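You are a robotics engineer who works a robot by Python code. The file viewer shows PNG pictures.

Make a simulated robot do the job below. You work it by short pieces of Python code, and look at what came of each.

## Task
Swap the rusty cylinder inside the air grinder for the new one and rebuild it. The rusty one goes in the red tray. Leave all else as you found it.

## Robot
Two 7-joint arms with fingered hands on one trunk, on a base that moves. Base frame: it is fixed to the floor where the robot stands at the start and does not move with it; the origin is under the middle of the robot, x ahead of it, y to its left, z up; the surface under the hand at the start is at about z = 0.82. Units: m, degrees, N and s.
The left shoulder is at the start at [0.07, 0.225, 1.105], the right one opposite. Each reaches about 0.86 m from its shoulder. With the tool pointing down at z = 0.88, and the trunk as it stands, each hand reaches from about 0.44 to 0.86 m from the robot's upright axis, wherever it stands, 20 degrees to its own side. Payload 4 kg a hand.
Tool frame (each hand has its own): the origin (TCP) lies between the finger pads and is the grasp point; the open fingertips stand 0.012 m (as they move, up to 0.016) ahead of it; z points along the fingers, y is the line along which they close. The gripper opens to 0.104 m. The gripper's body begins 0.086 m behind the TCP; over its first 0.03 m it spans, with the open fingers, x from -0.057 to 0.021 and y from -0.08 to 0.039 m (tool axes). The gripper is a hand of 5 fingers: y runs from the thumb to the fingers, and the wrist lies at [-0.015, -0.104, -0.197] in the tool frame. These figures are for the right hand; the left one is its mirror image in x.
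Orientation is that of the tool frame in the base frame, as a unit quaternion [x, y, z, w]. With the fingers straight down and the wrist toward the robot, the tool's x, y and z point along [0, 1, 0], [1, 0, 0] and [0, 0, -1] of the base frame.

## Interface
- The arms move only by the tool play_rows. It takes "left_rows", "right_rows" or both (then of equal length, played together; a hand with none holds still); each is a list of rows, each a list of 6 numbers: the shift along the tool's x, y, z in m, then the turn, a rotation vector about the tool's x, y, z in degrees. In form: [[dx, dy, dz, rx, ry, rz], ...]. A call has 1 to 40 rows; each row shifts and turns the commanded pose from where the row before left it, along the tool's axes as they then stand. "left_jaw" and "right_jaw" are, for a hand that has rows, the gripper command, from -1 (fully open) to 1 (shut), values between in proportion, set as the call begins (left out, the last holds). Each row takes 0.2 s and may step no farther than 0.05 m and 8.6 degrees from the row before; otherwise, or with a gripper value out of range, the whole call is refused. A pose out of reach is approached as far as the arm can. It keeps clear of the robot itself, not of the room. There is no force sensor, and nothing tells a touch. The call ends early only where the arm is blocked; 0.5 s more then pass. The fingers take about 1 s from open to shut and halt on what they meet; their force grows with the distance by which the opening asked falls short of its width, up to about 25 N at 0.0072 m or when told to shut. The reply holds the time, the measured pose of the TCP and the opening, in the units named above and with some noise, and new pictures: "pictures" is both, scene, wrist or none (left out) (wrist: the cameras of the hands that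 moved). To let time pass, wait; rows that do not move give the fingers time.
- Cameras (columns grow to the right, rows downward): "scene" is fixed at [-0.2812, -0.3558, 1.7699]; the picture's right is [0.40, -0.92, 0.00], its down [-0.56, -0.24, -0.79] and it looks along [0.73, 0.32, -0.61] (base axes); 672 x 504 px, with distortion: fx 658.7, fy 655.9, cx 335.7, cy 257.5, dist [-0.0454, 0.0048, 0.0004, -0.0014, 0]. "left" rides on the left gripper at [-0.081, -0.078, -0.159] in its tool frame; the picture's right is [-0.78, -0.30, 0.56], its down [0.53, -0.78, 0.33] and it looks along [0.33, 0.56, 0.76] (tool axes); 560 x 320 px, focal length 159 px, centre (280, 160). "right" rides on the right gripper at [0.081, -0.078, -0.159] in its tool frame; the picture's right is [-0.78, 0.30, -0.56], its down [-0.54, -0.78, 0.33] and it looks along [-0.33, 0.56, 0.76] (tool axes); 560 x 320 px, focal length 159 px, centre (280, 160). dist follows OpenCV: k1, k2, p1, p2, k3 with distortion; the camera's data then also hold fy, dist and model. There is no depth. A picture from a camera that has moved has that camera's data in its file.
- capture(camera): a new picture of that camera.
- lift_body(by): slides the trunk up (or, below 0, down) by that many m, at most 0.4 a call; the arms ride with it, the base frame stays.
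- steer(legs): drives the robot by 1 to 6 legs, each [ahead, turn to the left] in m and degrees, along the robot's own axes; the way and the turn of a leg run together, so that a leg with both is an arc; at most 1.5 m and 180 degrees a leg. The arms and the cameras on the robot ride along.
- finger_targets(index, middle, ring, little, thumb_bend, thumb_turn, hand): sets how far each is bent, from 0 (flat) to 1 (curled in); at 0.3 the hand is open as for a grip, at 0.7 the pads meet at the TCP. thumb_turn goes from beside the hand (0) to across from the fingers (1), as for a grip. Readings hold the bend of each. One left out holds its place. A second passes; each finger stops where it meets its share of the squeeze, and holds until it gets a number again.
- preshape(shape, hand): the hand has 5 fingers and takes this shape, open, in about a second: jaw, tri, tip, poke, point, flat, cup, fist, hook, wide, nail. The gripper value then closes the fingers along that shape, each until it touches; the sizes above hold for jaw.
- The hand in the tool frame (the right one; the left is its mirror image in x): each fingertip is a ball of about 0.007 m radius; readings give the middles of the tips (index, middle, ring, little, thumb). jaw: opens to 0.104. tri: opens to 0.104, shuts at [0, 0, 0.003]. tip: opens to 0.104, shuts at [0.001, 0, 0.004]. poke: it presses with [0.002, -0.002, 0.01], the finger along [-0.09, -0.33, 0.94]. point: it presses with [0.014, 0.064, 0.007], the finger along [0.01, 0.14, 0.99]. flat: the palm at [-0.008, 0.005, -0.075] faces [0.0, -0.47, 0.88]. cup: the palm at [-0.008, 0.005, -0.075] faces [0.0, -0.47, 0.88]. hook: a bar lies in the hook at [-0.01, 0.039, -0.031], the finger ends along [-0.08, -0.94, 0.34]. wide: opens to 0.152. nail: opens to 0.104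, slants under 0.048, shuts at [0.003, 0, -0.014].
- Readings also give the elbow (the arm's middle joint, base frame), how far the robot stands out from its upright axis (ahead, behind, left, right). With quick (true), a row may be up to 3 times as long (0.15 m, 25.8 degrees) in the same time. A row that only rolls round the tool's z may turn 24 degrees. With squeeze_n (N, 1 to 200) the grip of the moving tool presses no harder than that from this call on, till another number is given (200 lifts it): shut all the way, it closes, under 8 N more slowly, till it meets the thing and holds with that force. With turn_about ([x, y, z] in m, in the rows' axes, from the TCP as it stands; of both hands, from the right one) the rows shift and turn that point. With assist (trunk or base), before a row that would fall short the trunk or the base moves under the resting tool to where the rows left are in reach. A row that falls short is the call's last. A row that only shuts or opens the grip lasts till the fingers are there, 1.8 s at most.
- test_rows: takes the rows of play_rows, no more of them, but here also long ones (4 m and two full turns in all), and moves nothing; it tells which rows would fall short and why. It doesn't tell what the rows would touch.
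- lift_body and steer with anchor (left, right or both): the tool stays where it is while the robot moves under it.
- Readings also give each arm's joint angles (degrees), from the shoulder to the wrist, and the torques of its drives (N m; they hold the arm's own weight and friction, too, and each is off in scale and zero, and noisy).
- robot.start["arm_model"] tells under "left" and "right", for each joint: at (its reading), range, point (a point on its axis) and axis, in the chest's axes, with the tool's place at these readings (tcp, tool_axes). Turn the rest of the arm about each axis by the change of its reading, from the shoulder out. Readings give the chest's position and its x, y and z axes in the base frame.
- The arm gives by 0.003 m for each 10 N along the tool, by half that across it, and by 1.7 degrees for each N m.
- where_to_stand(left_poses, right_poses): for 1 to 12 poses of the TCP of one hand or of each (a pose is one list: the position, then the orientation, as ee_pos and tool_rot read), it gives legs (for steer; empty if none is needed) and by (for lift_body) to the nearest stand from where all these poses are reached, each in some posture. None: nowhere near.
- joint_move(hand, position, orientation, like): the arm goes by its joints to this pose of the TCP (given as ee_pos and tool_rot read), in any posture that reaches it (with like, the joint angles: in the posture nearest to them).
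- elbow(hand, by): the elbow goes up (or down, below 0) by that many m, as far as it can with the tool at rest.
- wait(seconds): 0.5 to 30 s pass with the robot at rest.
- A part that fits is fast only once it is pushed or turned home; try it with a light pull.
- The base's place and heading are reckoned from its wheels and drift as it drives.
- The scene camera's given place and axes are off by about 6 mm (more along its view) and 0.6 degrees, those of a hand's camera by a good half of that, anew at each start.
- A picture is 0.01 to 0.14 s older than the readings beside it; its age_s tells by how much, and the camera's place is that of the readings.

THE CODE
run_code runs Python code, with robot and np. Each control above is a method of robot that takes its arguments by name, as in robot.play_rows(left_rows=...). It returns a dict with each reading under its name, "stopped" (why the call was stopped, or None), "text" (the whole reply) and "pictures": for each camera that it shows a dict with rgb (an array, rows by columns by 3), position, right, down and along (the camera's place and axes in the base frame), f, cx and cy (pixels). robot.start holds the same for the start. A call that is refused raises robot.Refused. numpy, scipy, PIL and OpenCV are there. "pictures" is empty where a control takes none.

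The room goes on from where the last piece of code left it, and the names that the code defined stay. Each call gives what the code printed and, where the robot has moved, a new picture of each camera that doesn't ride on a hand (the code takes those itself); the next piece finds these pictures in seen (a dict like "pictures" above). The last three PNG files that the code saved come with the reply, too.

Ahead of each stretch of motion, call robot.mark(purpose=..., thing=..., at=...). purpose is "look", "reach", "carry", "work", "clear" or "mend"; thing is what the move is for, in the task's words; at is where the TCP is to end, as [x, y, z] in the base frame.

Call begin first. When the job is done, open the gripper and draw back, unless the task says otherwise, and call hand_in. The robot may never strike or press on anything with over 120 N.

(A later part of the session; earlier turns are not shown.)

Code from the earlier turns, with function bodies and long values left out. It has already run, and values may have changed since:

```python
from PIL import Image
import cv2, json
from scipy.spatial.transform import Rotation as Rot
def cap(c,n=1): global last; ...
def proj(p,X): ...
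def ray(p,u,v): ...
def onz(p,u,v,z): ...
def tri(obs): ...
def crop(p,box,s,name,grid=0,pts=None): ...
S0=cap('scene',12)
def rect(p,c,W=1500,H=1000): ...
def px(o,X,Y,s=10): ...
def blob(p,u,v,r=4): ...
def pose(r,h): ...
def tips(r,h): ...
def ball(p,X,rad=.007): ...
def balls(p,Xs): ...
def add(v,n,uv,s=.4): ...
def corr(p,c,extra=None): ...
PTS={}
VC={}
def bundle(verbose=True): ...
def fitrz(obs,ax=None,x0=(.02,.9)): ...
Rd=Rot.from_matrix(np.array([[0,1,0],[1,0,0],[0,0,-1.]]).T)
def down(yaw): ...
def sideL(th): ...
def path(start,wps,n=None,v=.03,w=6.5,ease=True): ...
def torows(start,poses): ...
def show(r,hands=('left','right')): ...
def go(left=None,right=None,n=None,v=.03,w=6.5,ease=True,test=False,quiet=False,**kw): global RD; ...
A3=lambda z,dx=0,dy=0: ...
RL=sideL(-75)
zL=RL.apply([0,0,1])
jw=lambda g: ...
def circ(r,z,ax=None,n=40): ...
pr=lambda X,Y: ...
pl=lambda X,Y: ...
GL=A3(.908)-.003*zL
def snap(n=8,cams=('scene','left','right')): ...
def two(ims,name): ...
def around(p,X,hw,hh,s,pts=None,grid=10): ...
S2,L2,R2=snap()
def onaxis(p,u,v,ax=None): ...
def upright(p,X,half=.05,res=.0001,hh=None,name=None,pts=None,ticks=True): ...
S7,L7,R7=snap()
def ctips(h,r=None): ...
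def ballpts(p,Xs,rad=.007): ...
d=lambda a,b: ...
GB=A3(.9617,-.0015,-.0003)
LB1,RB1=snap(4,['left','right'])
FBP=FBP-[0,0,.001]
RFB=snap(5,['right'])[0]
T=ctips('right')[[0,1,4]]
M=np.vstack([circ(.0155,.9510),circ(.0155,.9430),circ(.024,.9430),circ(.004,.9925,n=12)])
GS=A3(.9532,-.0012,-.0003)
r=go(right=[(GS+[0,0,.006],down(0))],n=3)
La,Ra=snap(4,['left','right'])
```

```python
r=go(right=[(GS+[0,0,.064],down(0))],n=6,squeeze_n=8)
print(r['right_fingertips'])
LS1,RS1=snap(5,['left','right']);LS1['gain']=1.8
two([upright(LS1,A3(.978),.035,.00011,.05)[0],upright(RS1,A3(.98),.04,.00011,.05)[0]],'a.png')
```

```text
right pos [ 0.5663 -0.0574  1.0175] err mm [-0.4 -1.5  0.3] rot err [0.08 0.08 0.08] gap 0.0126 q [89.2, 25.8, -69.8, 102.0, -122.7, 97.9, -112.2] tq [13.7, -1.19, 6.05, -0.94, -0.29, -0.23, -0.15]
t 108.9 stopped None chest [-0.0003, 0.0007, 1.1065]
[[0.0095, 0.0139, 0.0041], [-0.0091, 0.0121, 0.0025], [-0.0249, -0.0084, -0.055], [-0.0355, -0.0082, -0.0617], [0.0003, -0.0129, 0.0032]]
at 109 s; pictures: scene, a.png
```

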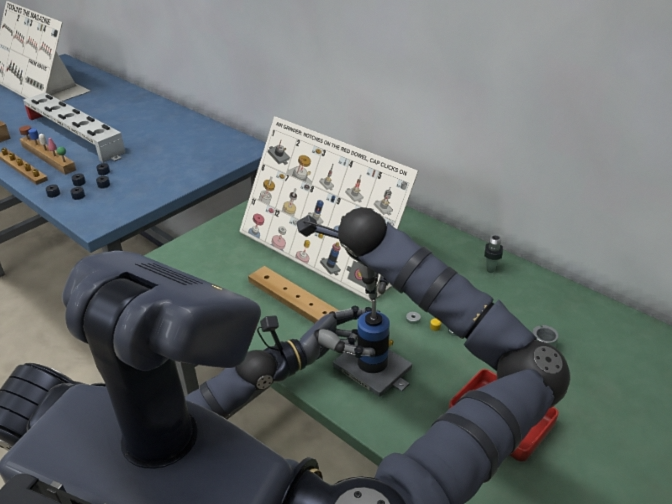

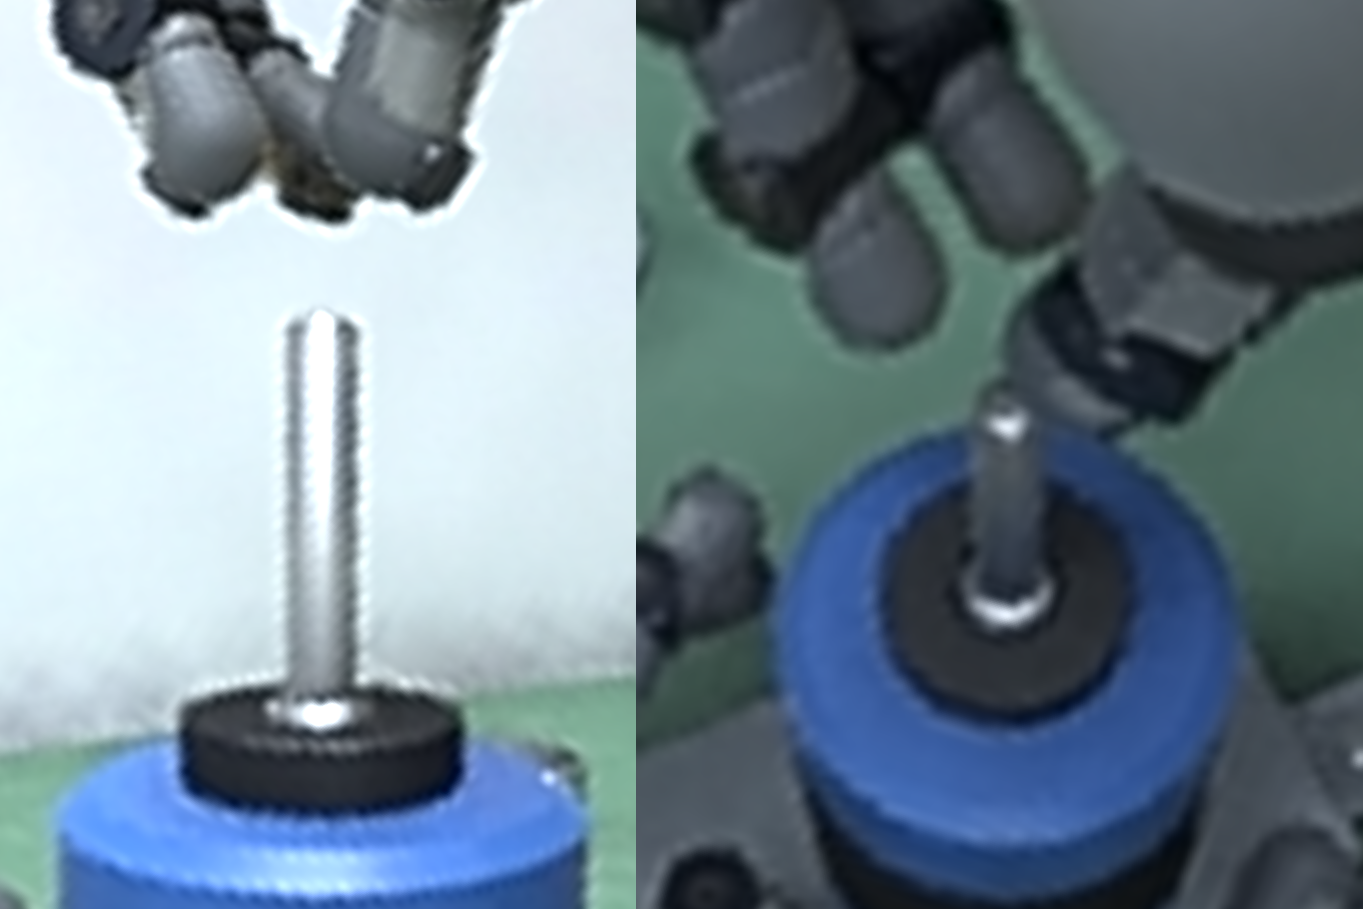

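```python
PN=np.array([.0022,.0003,-.0145])
def lean(yaw=0,a=6): return Rot.from_euler('z',yaw,degrees=True)*Rot.from_euler('x',a,degrees=True)*Rd
def npose(P,R): return (np.array(P,float)-R.apply(PN),R)
RN=lean()
PS=A3(.9500,-.0012,-.0005)
robot.mark(purpose='mend',thing='black ring, grip anew with the nails',at=[float(x) for x in npose(PS,RN)[0]])
r=robot.preshape(shape='nail',hand='right')
r=go(right=[npose(PS+[0,0,.058],RN),npose(PS+[0,0,.022],RN)],n=7,right_jaw=jw(.036))
print(r['right_fingertips'])
La,Ra=snap(6,['left','right']);La['gain']=1.6
T=ctips('right')[[0,1,4]]
two([upright(La,A3(.975),.04,.00011,.045,pts=ballpts(La,T))[0],upright(Ra,A3(.97),.04,.00011,.045,pts=ballpts(Ra,T))[0]],'a.png')
```

```text
right pos [ 0.5664 -0.0572  0.9593] err mm [ 0.  -0.4  2. ] rot err [-0.08  0.08  0.  ] gap 0.0353 q [80.8, 29.9, -70.1, 106.1, -127.4, 89.9, -108.9] tq [13.89, -0.99, 6.03, -0.22, -0.29, -0.36, -0.14]
t 112.3 stopped None chest [0.0003, 0.0002, 1.106]
[[0.0021, 0.0259, -0.0145], [-0.0094, -0.0041, -0.0469], [-0.0254, -0.0072, -0.0548], [-0.0355, -0.0082, -0.0617], [0.0015, -0.025, -0.0153]]
at 112 s; pictures: scene, a.png
```

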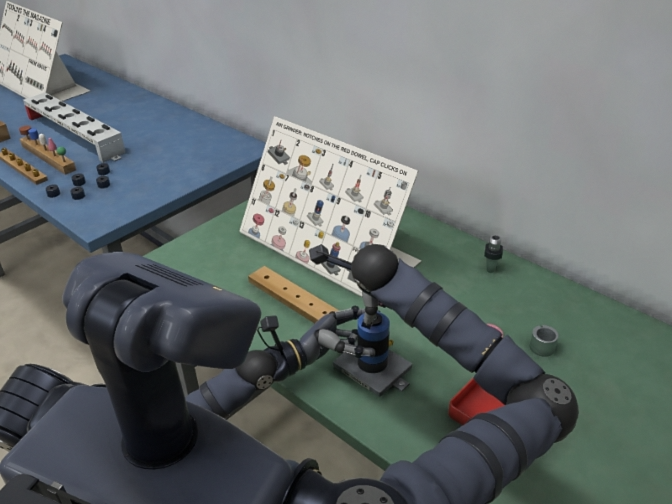

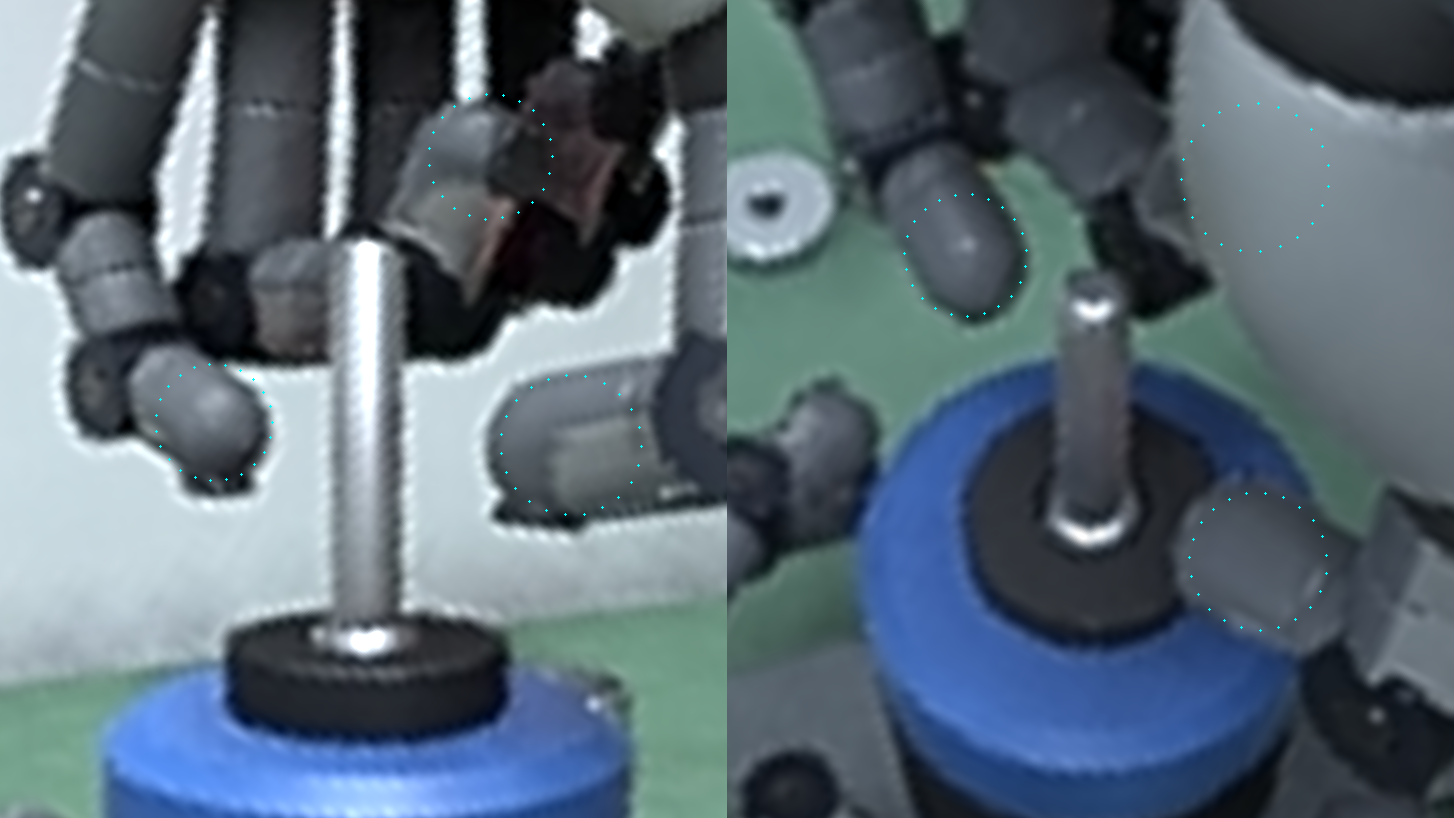

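```python
r=go(right=[npose(PS,RN)],n=4)
r=go(right=[npose(PS,RN)],n=4,right_jaw=1,squeeze_n=9)
print(r['right_fingertips'])
La,Ra=snap(3,['left','right']);La['gain']=1.8
two([upright(La,A3(.955),.04,.00011)[0],upright(Ra,A3(.95),.04,.00011)[0]],'a.png')
robot.mark(purpose='carry',thing='black ring, off the spindle',at=[float(x) for x in npose(PS+[0,0,.064],RN)[0]])
r=go(right=[npose(PS+[0,0,.014],RN)],n=4)
print(r['right_fingertips'])
La,Ra=snap(4,['left','right']);La['gain']=1.8
two([upright(La,A3(.96),.04,.00011)[0],upright(Ra,A3(.964),.04,.00011)[0]],'b.png')
```

```text
right pos [ 0.5678 -0.0569  0.9366] err mm [ 1.4 -0.1  1.3] rot err [-0.08  0.08  0.  ] gap 0.0364 q [78.7, 30.3, -71.6, 106.5, -129.7, 88.0, -108.1] tq [12.94, -1.26, 5.8, 0.01, -0.32, -0.44, -0.11]
t 113.6 stopped None chest [0.0002, 0.0002, 1.106]
right pos [ 0.5677 -0.0567  0.9367] err mm [1.3 0.1 1.4] rot err [-0.08  0.08  0.  ] gap 0.0258 q [78.7, 30.3, -71.6, 106.5, -129.6, 88.1, -108.1] tq [13.45, -0.58, 5.94, 0.26, -0.31, -0.37, -0.1]
t 115.1 stopped None chest [0.0002, 0.0002, 1.106]
[[0.0019, 0.0196, -0.0147], [-0.0082, -0.0038, -0.0538], [-0.0248, -0.0065, -0.0623], [-0.0359, -0.0073, -0.0668], [0.0019, -0.0223, -0.0153]]
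right pos [ 0.5669 -0.0577  0.9509] err mm [ 0.5 -0.9  1.6] rot err [-0.08  0.08  0.  ] gap 0.0254 q [80.1, 30.1, -70.9, 106.2, -128.2, 89.1, -108.6] tq [13.38, -1.15, 5.8, 0.04, -0.3, -0.36, -0.12]
t 116.2 stopped None chest [0.0003, 0.0003, 1.106]
[[0.0019, 0.0196, -0.0147], [-0.0085, -0.0015, -0.0586], [-0.0248, -0.0053, -0.0659], [-0.0367, -0.0058, -0.0713], [0.0019, -0.0223, -0.0153]]
at 116 s; pictures: scene, a.png, b.png
```

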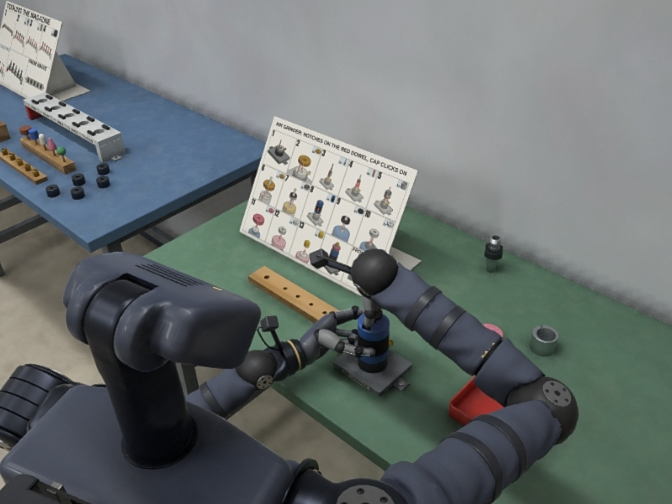

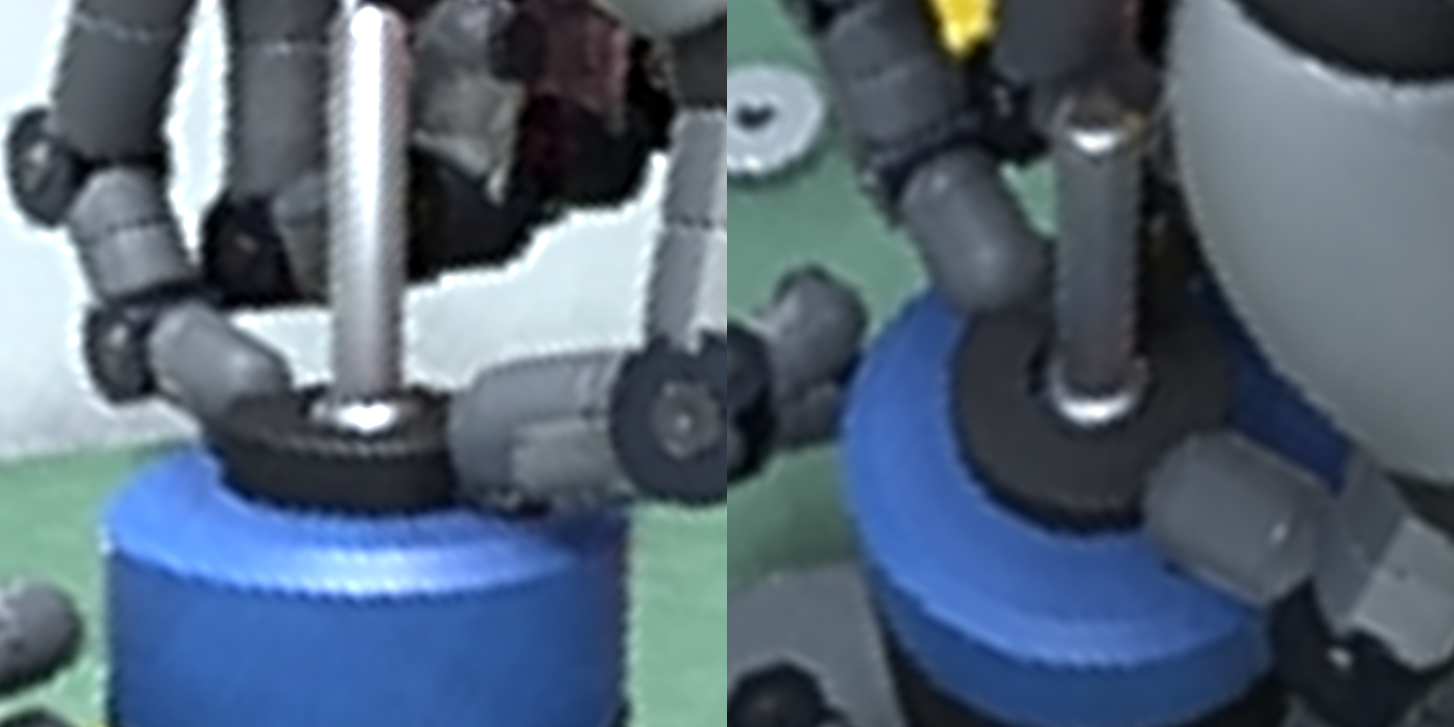

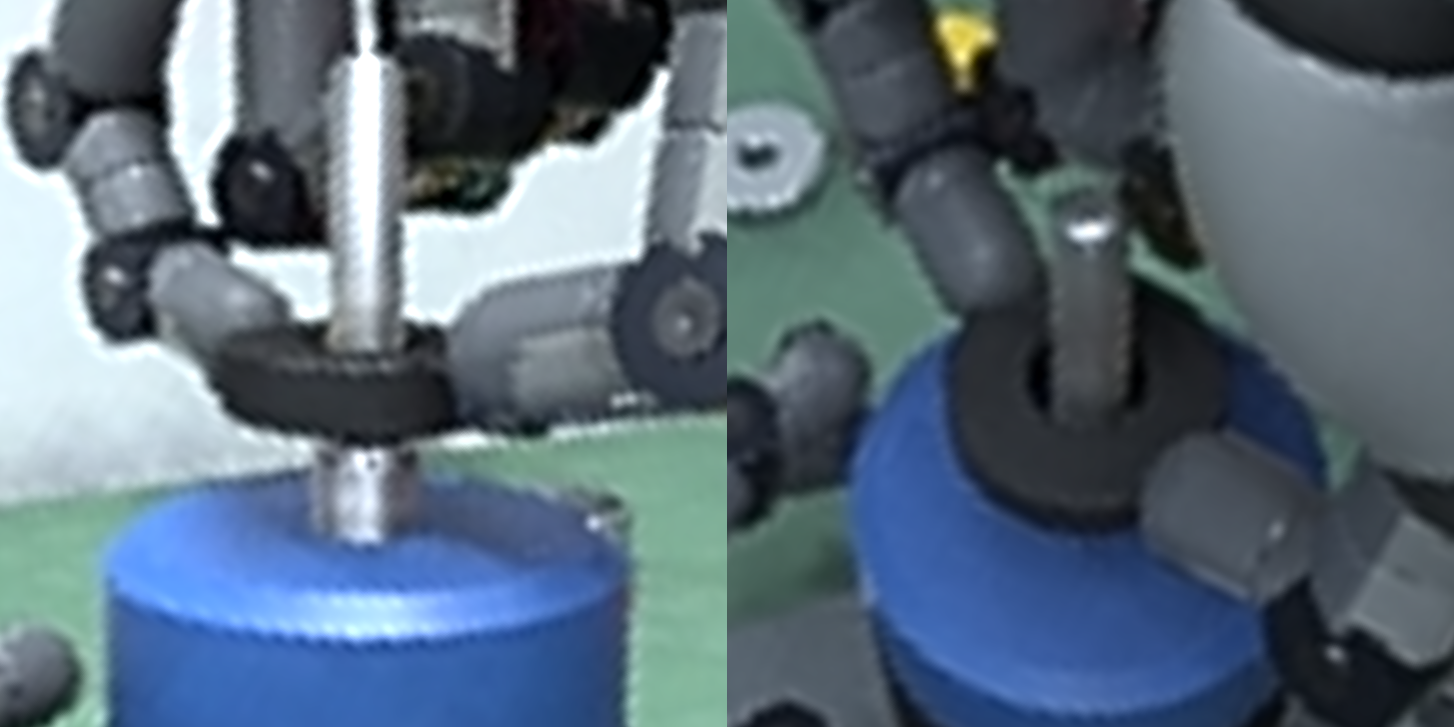

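```python
r=go(right=[npose(PS+[0,0,.045],RN)],n=5)
print(r['right_fingertips'])
Lb,Rb=snap(4,['left','right']);Lb['gain']=1.8;Ra['gain']=Rb['gain']=1.6
two([crop(Ra,(255,160,305,215),14,None),crop(Rb,(255,160,305,215),14,None)],'a.png')
upright(Lb,A3(.985),.04,.00011,name='b.png')
```

```text
right pos [ 0.5659 -0.0575  0.9809] err mm [-0.5 -0.7  0.6] rot err [-0.08  0.08  0.  ] gap 0.0254 q [83.3, 29.5, -69.1, 105.3, -124.9, 91.5, -109.5] tq [13.53, -1.04, 6.12, -0.24, -0.33, -0.3, -0.11]
t 117.6 stopped None chest [0.0003, 0.0003, 1.106]
[[0.0019, 0.0196, -0.0147], [-0.0085, -0.0015, -0.0586], [-0.0248, -0.0053, -0.0659], [-0.0367, -0.0058, -0.0713], [0.0019, -0.0223, -0.0153]]
at 118 s; pictures: scene, a.png, b.png
```

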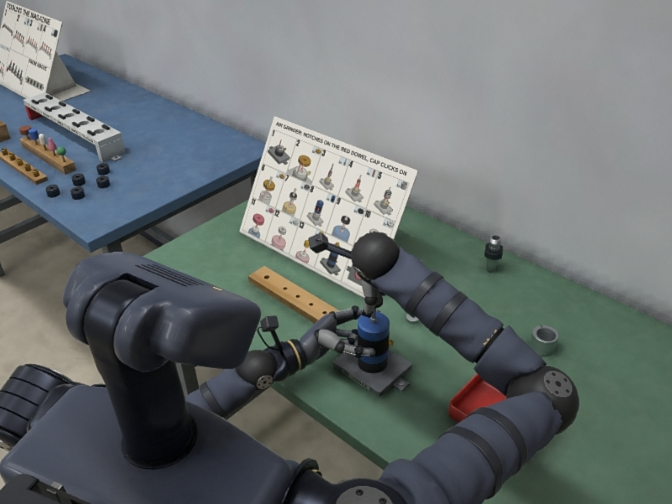

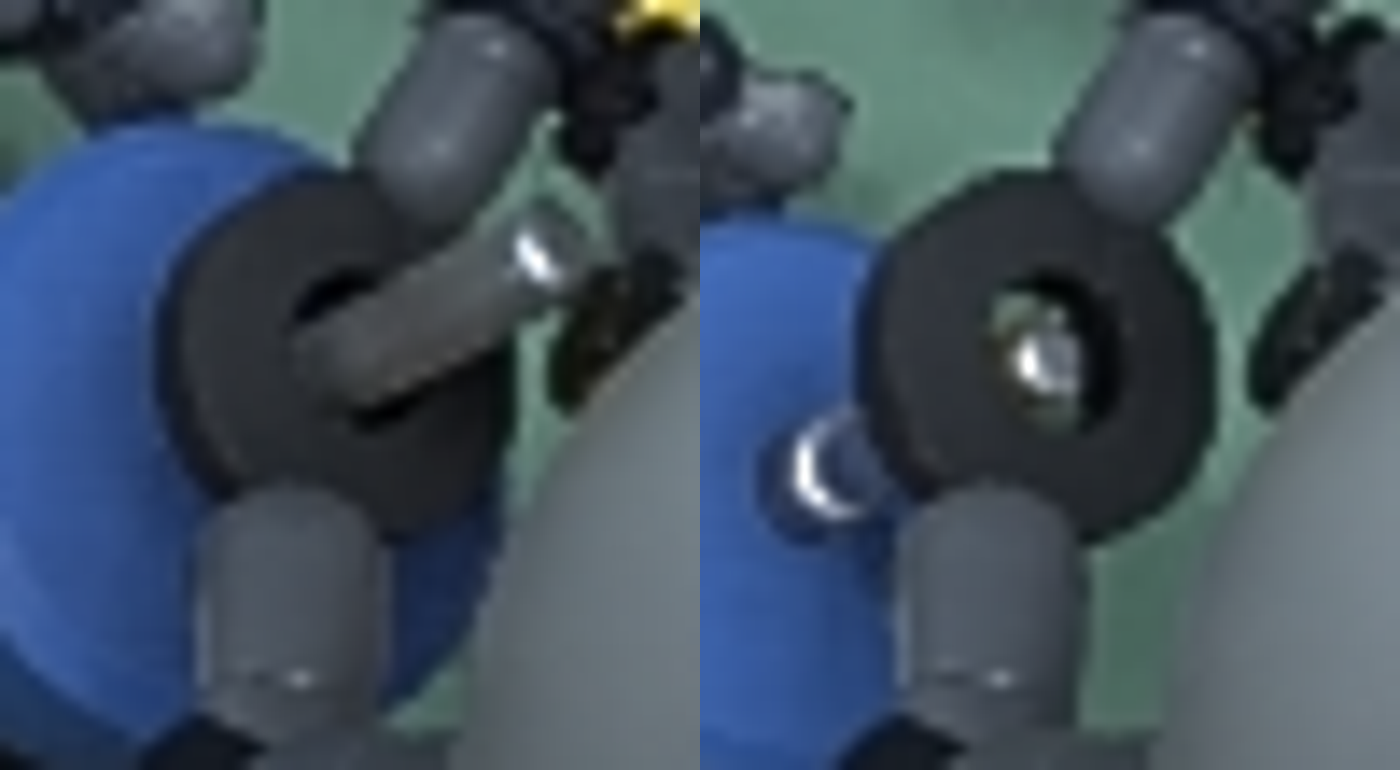

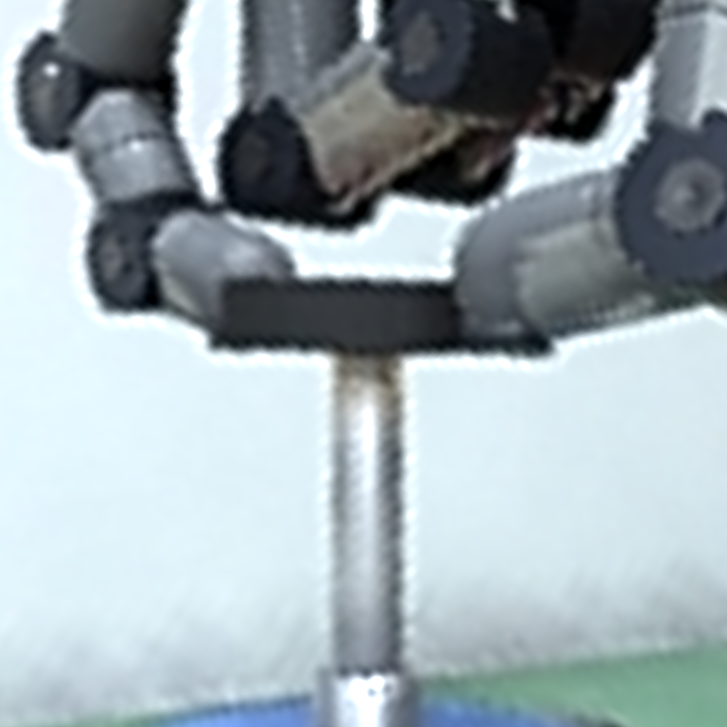

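```python
SP=np.array([.657,-.205,.8278])
robot.mark(purpose='carry',thing='black ring, to the bench',at=[float(x) for x in npose(SP,RN)[0]])
r=go(right=[npose(PS+[0,0,.068],RN),npose(PS+[.025,-.045,.068],RN),npose([.65,-.19,.93],RN),npose(SP+[0,0,.025],RN),npose(SP+[0,0,.006],RN),npose(SP,RN)],n=20)
Sb,Rb=snap(5,['scene','right']);Rb['gain']=1.5
two([upright(Sb,SP,.05,.00014)[0],upright(Rb,SP,.05,.00014)[0]],'b.png')
```

```text
right pos [ 0.6564 -0.2073  0.813 ] err mm [-0.3 -1.6 -0.1] rot err [-0.08 -0.08 -0.  ] gap 0.0253 q [65.3, 42.2, -70.5, 87.0, -130.9, 60.6, -130.8] tq [13.21, 0.5, 6.0, 1.09, -0.22, -0.82, -0.06]
t 122.1 stopped None chest [-0.0002, -0.0004, 1.1079]
at 122 s; pictures: scene, b.png
```

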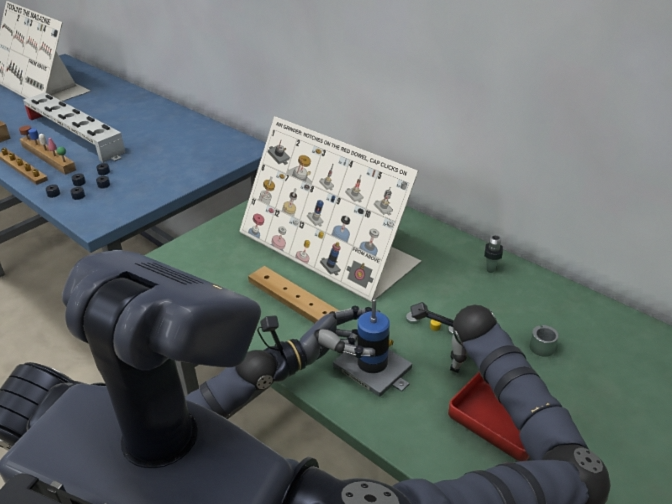

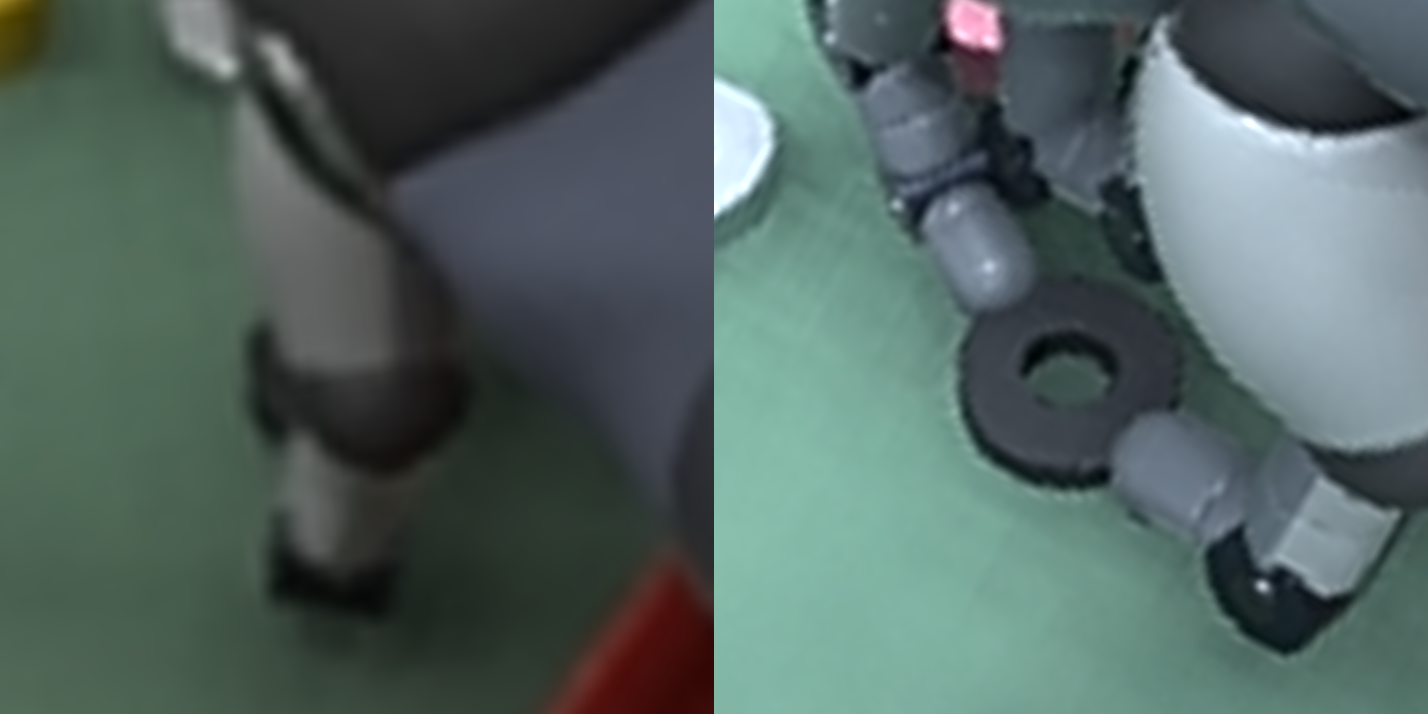

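```python
robot.mark(purpose='clear',thing='black ring',at=[.61,-.215,1.0])
r=go(right=[npose(SP,RN)],n=2,right_jaw=jw(.039),quiet=True)
RSP=snap(5,['right'])[0]
r=go(right=[npose(SP+[0,0,.03],RN),npose([.61,-.215,1.0],RN)],n=8,quiet=True)
robot.mark(purpose='reach',thing='housing',at=[float(x) for x in GL])
r=go(left=[(GL,RL)],n=4,left_jaw=1,squeeze_n=12)
print(r['left_fingertips'])
SH0,LH0,RH0=snap(5);LH0['gain']=1.5
robot.mark(purpose='carry',thing='housing, off the motor',at=[float(x) for x in GL+[0,0,.155]])
r=go(left=[(GL+[0,0,.015],RL)],n=5)
print(r['left_fingertips'])
SH1,LH1,RH1=snap(5);LH1['gain']=1.5
two([upright(LH0,A3(.94),.045,.00012,.06)[0],upright(LH1,A3(.955),.045,.00012,.06)[0]],'a.png')
two([upright(SH0,A3(.92),.06,.0002,.09)[0],upright(SH1,A3(.92),.06,.0002,.09)[0]],'s.png')
crop(RH1,(0,0,560,320),2.5,'r.png',20)
```

```text
left pos [ 0.5673 -0.0533  0.9079] err mm [ 0.2 -0.6 -0.1] rot err [ 0.09 -0.28 -0.  ] gap 0.0517 q [16.1, 12.4, -33.0, 104.8, 21.5, -20.7, 88.7] tq [12.32, -0.27, 3.65, 7.53, -0.02, 1.11, -0.1]
t 127.8 stopped None chest [-0.0, -0.0004, 1.1079]
[[-0.0092, 0.0306, 0.0038], [0.0092, 0.0312, 0.0041], [0.0247, -0.0054, -0.0617], [0.0364, -0.0073, -0.067], [0.0002, -0.0375, 0.0033]]
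left pos [ 0.5685 -0.0535  0.921 ] err mm [ 1.4 -0.8 -2. ] rot err [ 0.28  0.09 -0.12] gap 0.051 q [16.7, 12.1, -32.4, 106.5, 21.5, -23.5, 89.0] tq [20.93, -3.35, 6.52, 13.78, 0.69, 3.79, 0.29]
t 129.3 stopped None chest [0.0033, -0.001, 1.1075]
[[-0.0084, 0.0308, 0.0037], [0.0092, 0.0312, 0.0041], [0.0253, -0.0047, -0.0663], [0.0367, -0.0066, -0.071], [0.0036, -0.0373, 0.0026]]
at 129 s; pictures: scene, a.png, s.png, r.png
```

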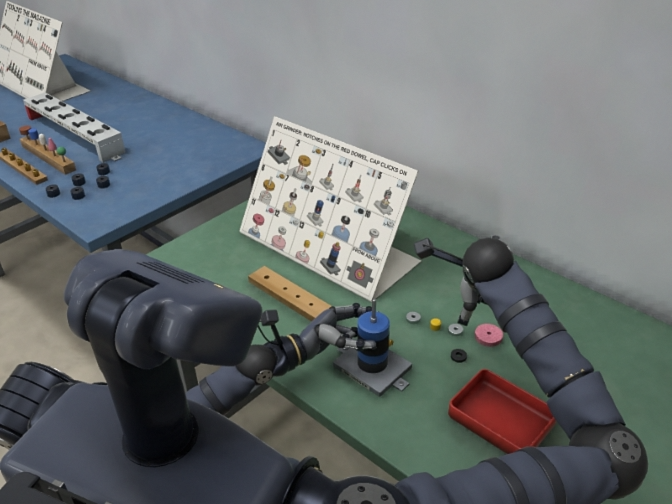

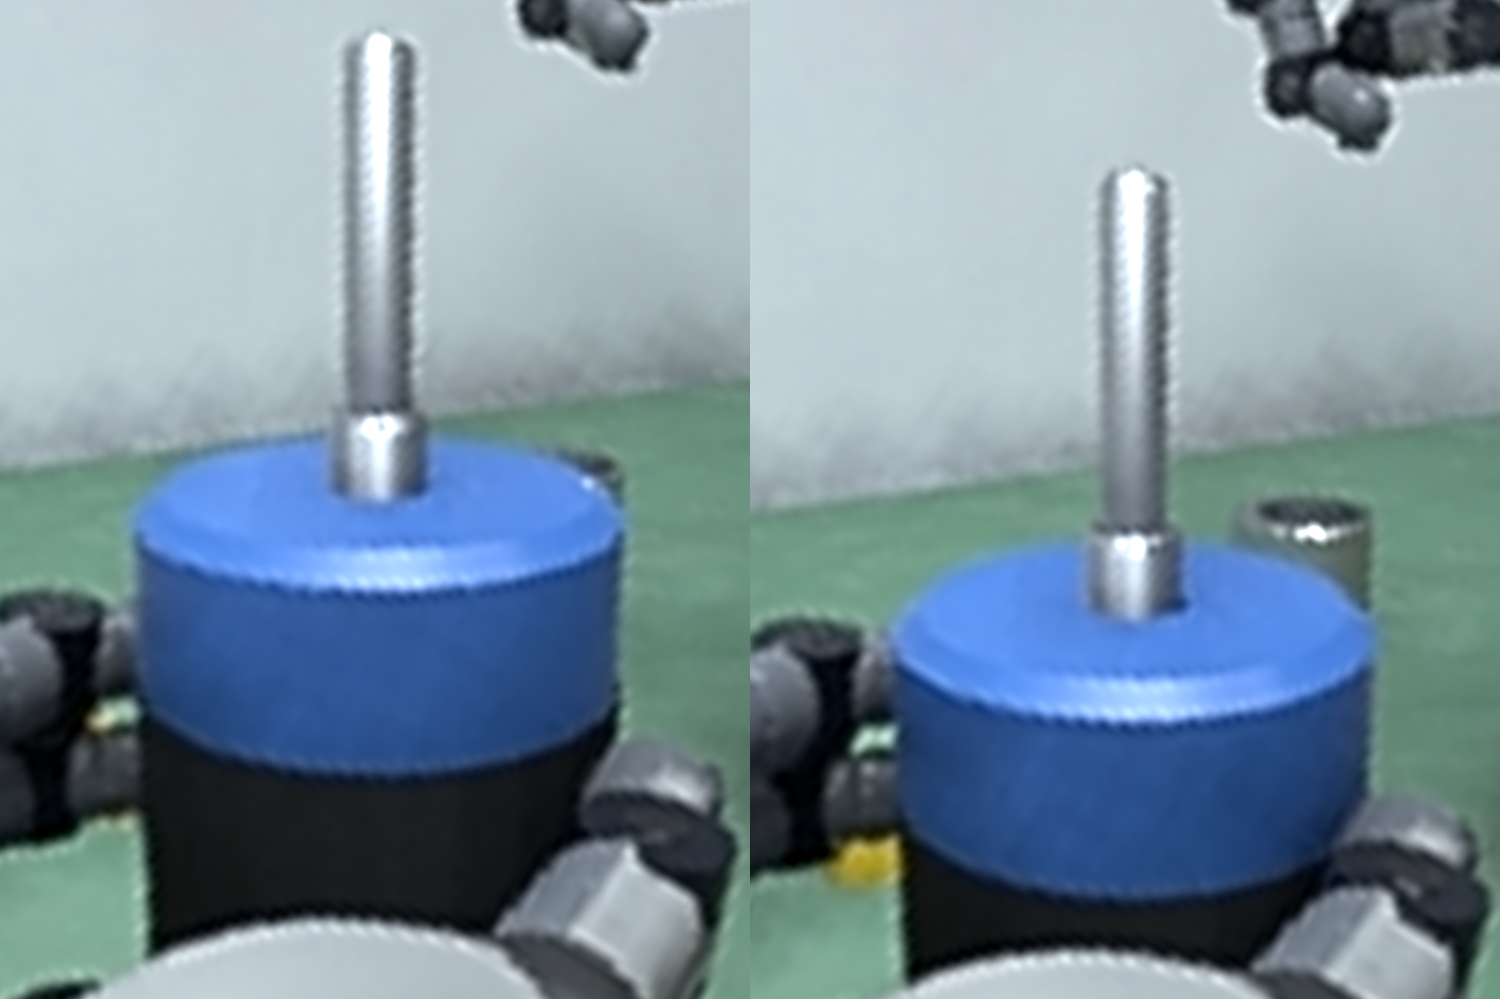

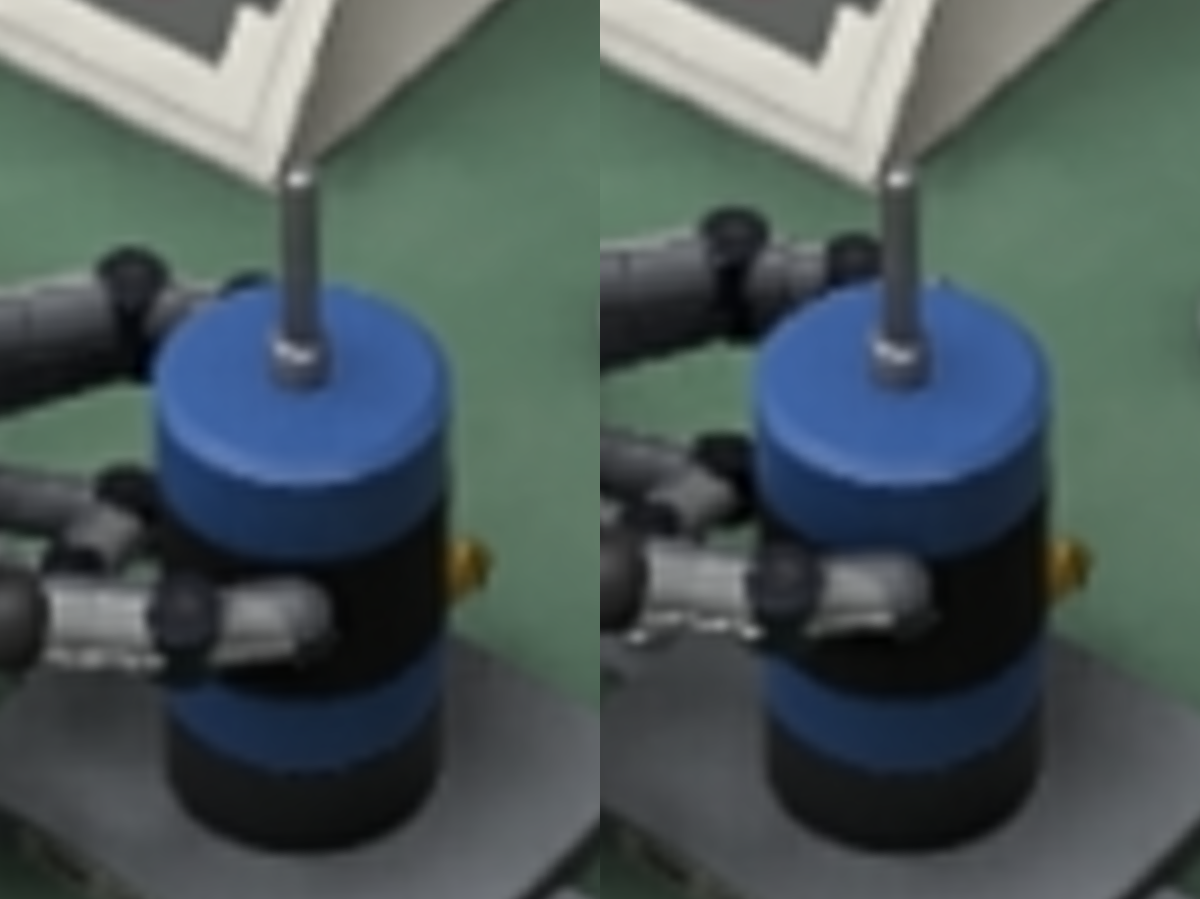

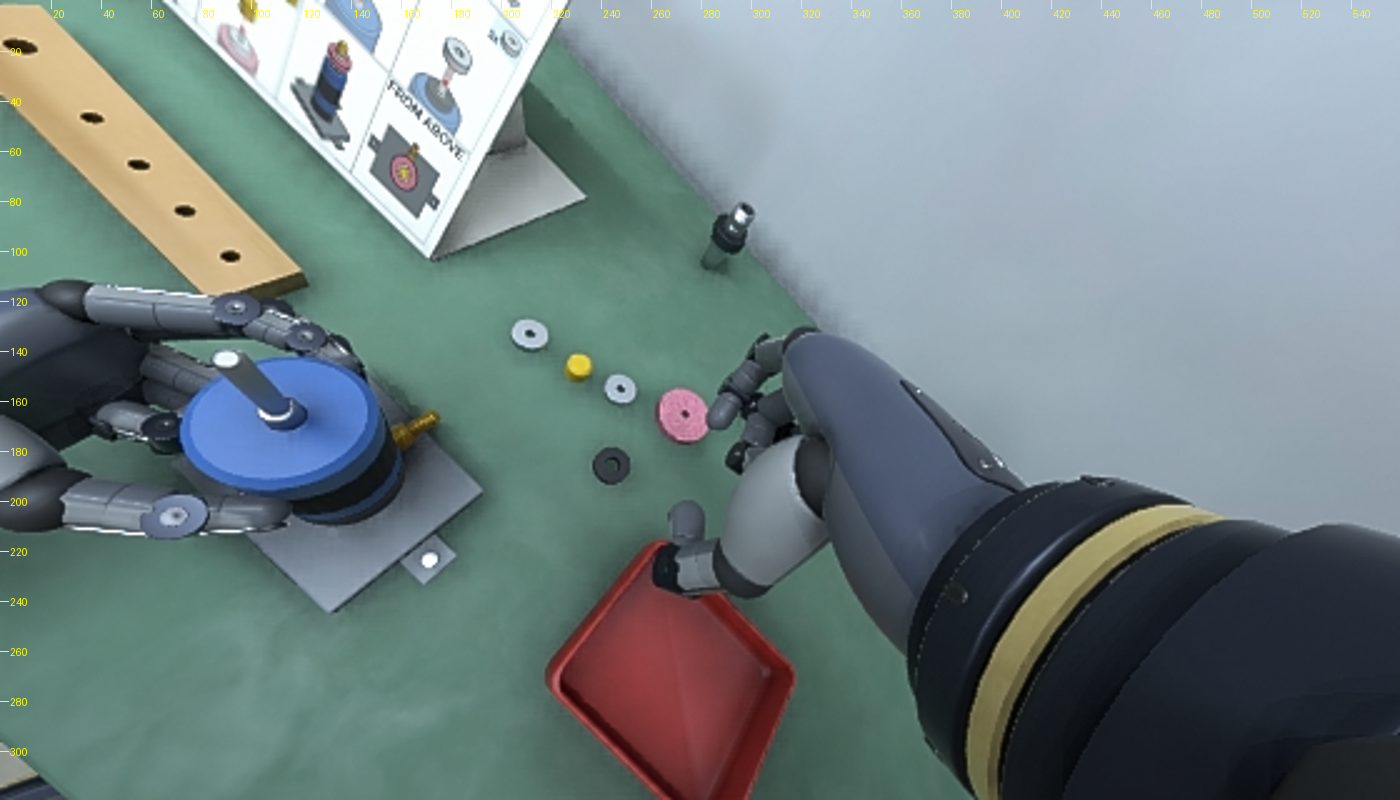

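```python
robot.mark(purpose='mend',thing='housing, ease the pull',at=[float(x) for x in GL+[0,0,.009]])
r=go(left=[(GL+[0,0,.009],RL)],n=2)
d=lambda a,b:Image.fromarray(np.clip(128+4*(a['rgbf']-b['rgbf']),0,255).astype(np.uint8)).crop((345,305,405,385)).resize((480,640),Image.BICUBIC)
two([d(S7,S0),d(SH0,S0),d(SH1,SH0)],'d.png')
# card plane from bundle points
c0=PTS['c_tl'];c1=PTS['c_tr'];cw=PTS['cw']
ex=(c1-c0)/np.linalg.norm(c1-c0);ey=cw-c0;ey-=ex*(ey@ex);ey/=np.linalg.norm(ey)
print(np.linalg.norm(c1-c0),ex,ey,(cw-c0)@ex,(cw-c0)@ey)
def cardview(p,u0,u1,v0,v1,res=.0002):
    uu,vv=np.meshgrid(np.arange(u0,u1,res),np.arange(v0,v1,res))
    uv=proj(p,c0+uu.reshape(-1,1)*ex+vv.reshape(-1,1)*ey).astype(np.float32).reshape(*uu.shape,2)
    return Image.fromarray(np.clip(cv2.remap(p['rgbf'],uv[...,0],uv[...,1],cv2.INTER_CUBIC),0,255).astype(np.uint8))
two([cardview(p,.155,.255,.09,.22) for p in (VC['S0'],VC['L1'],VC['R1'])],'a.png')
two([cardview(p,.155,.255,.09,.22) for p in (VC['L0'],R2,L2)],'b.png')
```

```text
left pos [ 0.5678 -0.0541  0.919 ] err mm [ 0.7 -1.4  2. ] rot err [-0.   -0.41 -0.  ] gap 0.0511 q [16.6, 12.4, -32.7, 105.9, 21.8, -22.1, 88.7] tq [14.79, -1.52, 4.34, 9.99, 0.4, 2.1, 0.08]
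t 130.0 stopped None chest [0.0006, -0.0014, 1.1089]
0.41025970797081124 [-0.274363   -0.96152585 -0.01389211] [-0.471615    0.14713291 -0.86944304] 0.36010889550355857 0.25791332180502113
at 130 s; pictures: scene, d.png, a.png, b.png
```

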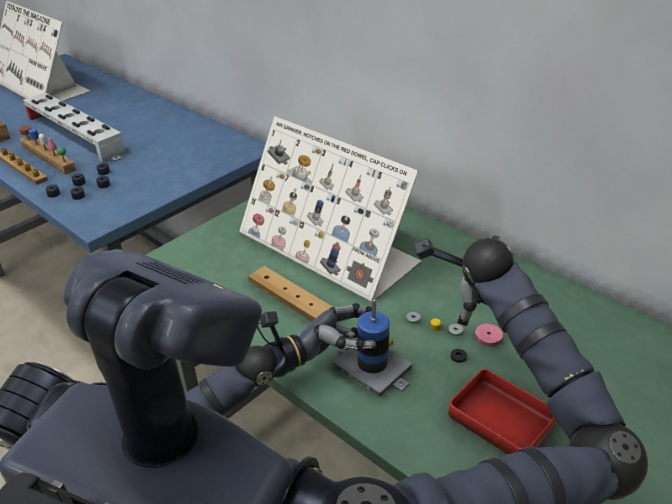

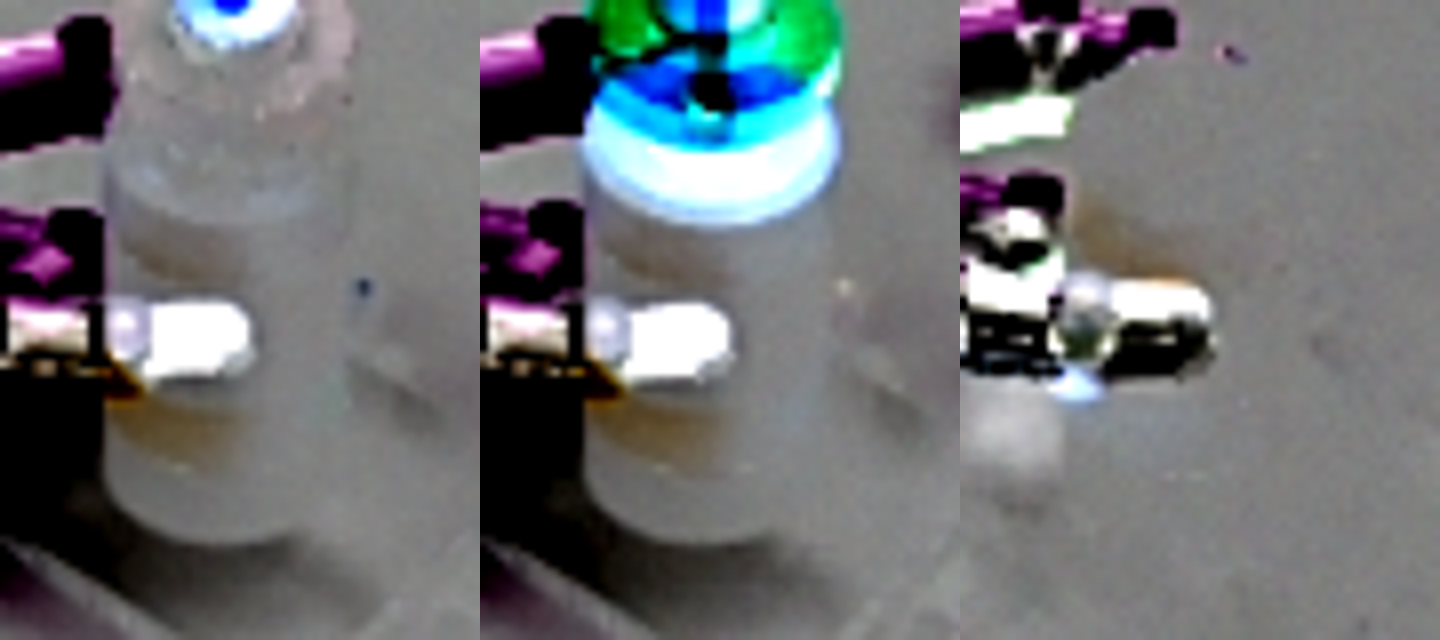

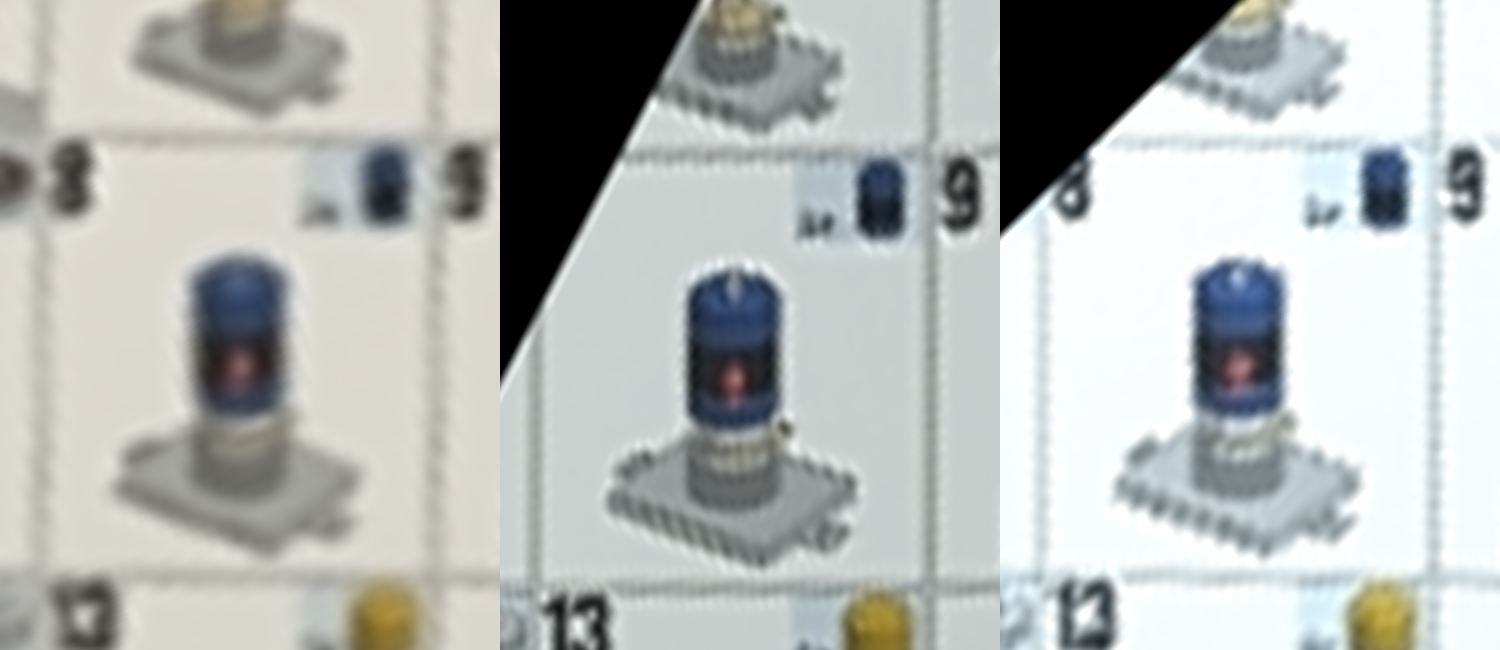

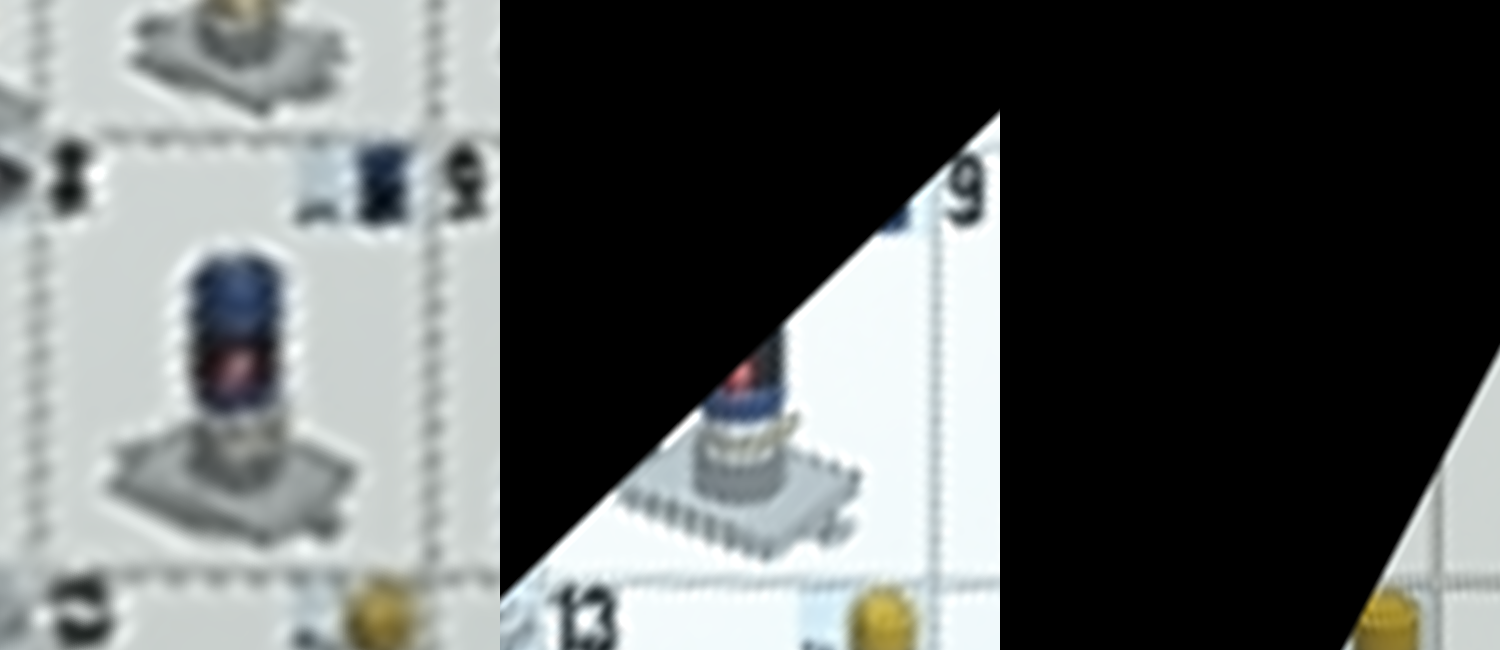

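```python
RO=sideL(-60);PO=np.array([.598,.034,.912])
robot.mark(purpose='clear',thing='housing',at=[float(x) for x in PO])
r=go(left=[(GL+[0,0,.009],RL)],n=2,left_jaw=jw(.08),quiet=True)
r=go(left=[(GL+[0,0,.009]-.055*zL,RL)],n=3,quiet=True)
r=go(left=[(PO,RO)],n=5,left_jaw=jw(.012))
GH=A3(.928,-.0012,-.0003)
robot.mark(purpose='reach',thing='housing',at=[float(x) for x in GH])
r=robot.preshape(shape='tri',hand='right')
r=go(right=[(GH+[.012,-.06,.095],down(0)),(GH+[0,0,.085],down(0)),(GH,down(0))],n=13,right_jaw=jw(.072))
print(r['right_fingertips'])
Sa,La,Ra=snap(6);La['gain']=1.5
T=ctips('right')[[0,1,4]]
M=np.vstack([circ(.026,.9425),circ(.004,.9925,n=12)])
two([upright(La,A3(.93),.05,.00014,.07,pts=np.vstack([M,ballpts(La,T)]))[0],upright(Ra,A3(.935),.05,.00014,pts=np.vstack([M,ballpts(Ra,T)]))[0]],'a.png')
crop(La,(0,0,560,320),2.5,'l.png',20)
```

```text
left pos [0.5964 0.0337 0.9134] err mm [-1.6 -0.3  1.4] rot err [ 0.2  -0.3  -0.09] gap 0.0186 q [9.2, 7.8, -19.5, 109.5, 11.1, -25.2, 90.1] tq [11.84, -0.61, 2.56, 7.25, 0.09, 1.18, -0.08]
t 134.3 stopped None chest [-0.0005, -0.0005, 1.1044]
right pos [ 0.568  -0.0572  0.9291] err mm [ 1.3 -1.3  1.1] rot err [ 0.24 -0.08 -0.08] gap 0.0729 q [81.4, 27.7, -75.3, 104.9, -130.5, 91.2, -108.6] tq [13.02, -1.07, 5.84, 0.17, -0.43, -0.29, -0.04]
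t 138.5 stopped None chest [0.001, -0.0002, 1.1007]
[[0.0091, 0.0427, 0.0044], [-0.0095, 0.0428, 0.0041], [-0.0253, -0.0077, -0.0547], [-0.0369, -0.0077, -0.0623], [-0.0003, -0.0436, 0.0028]]
at 138 s; pictures: scene, a.png, l.png
```

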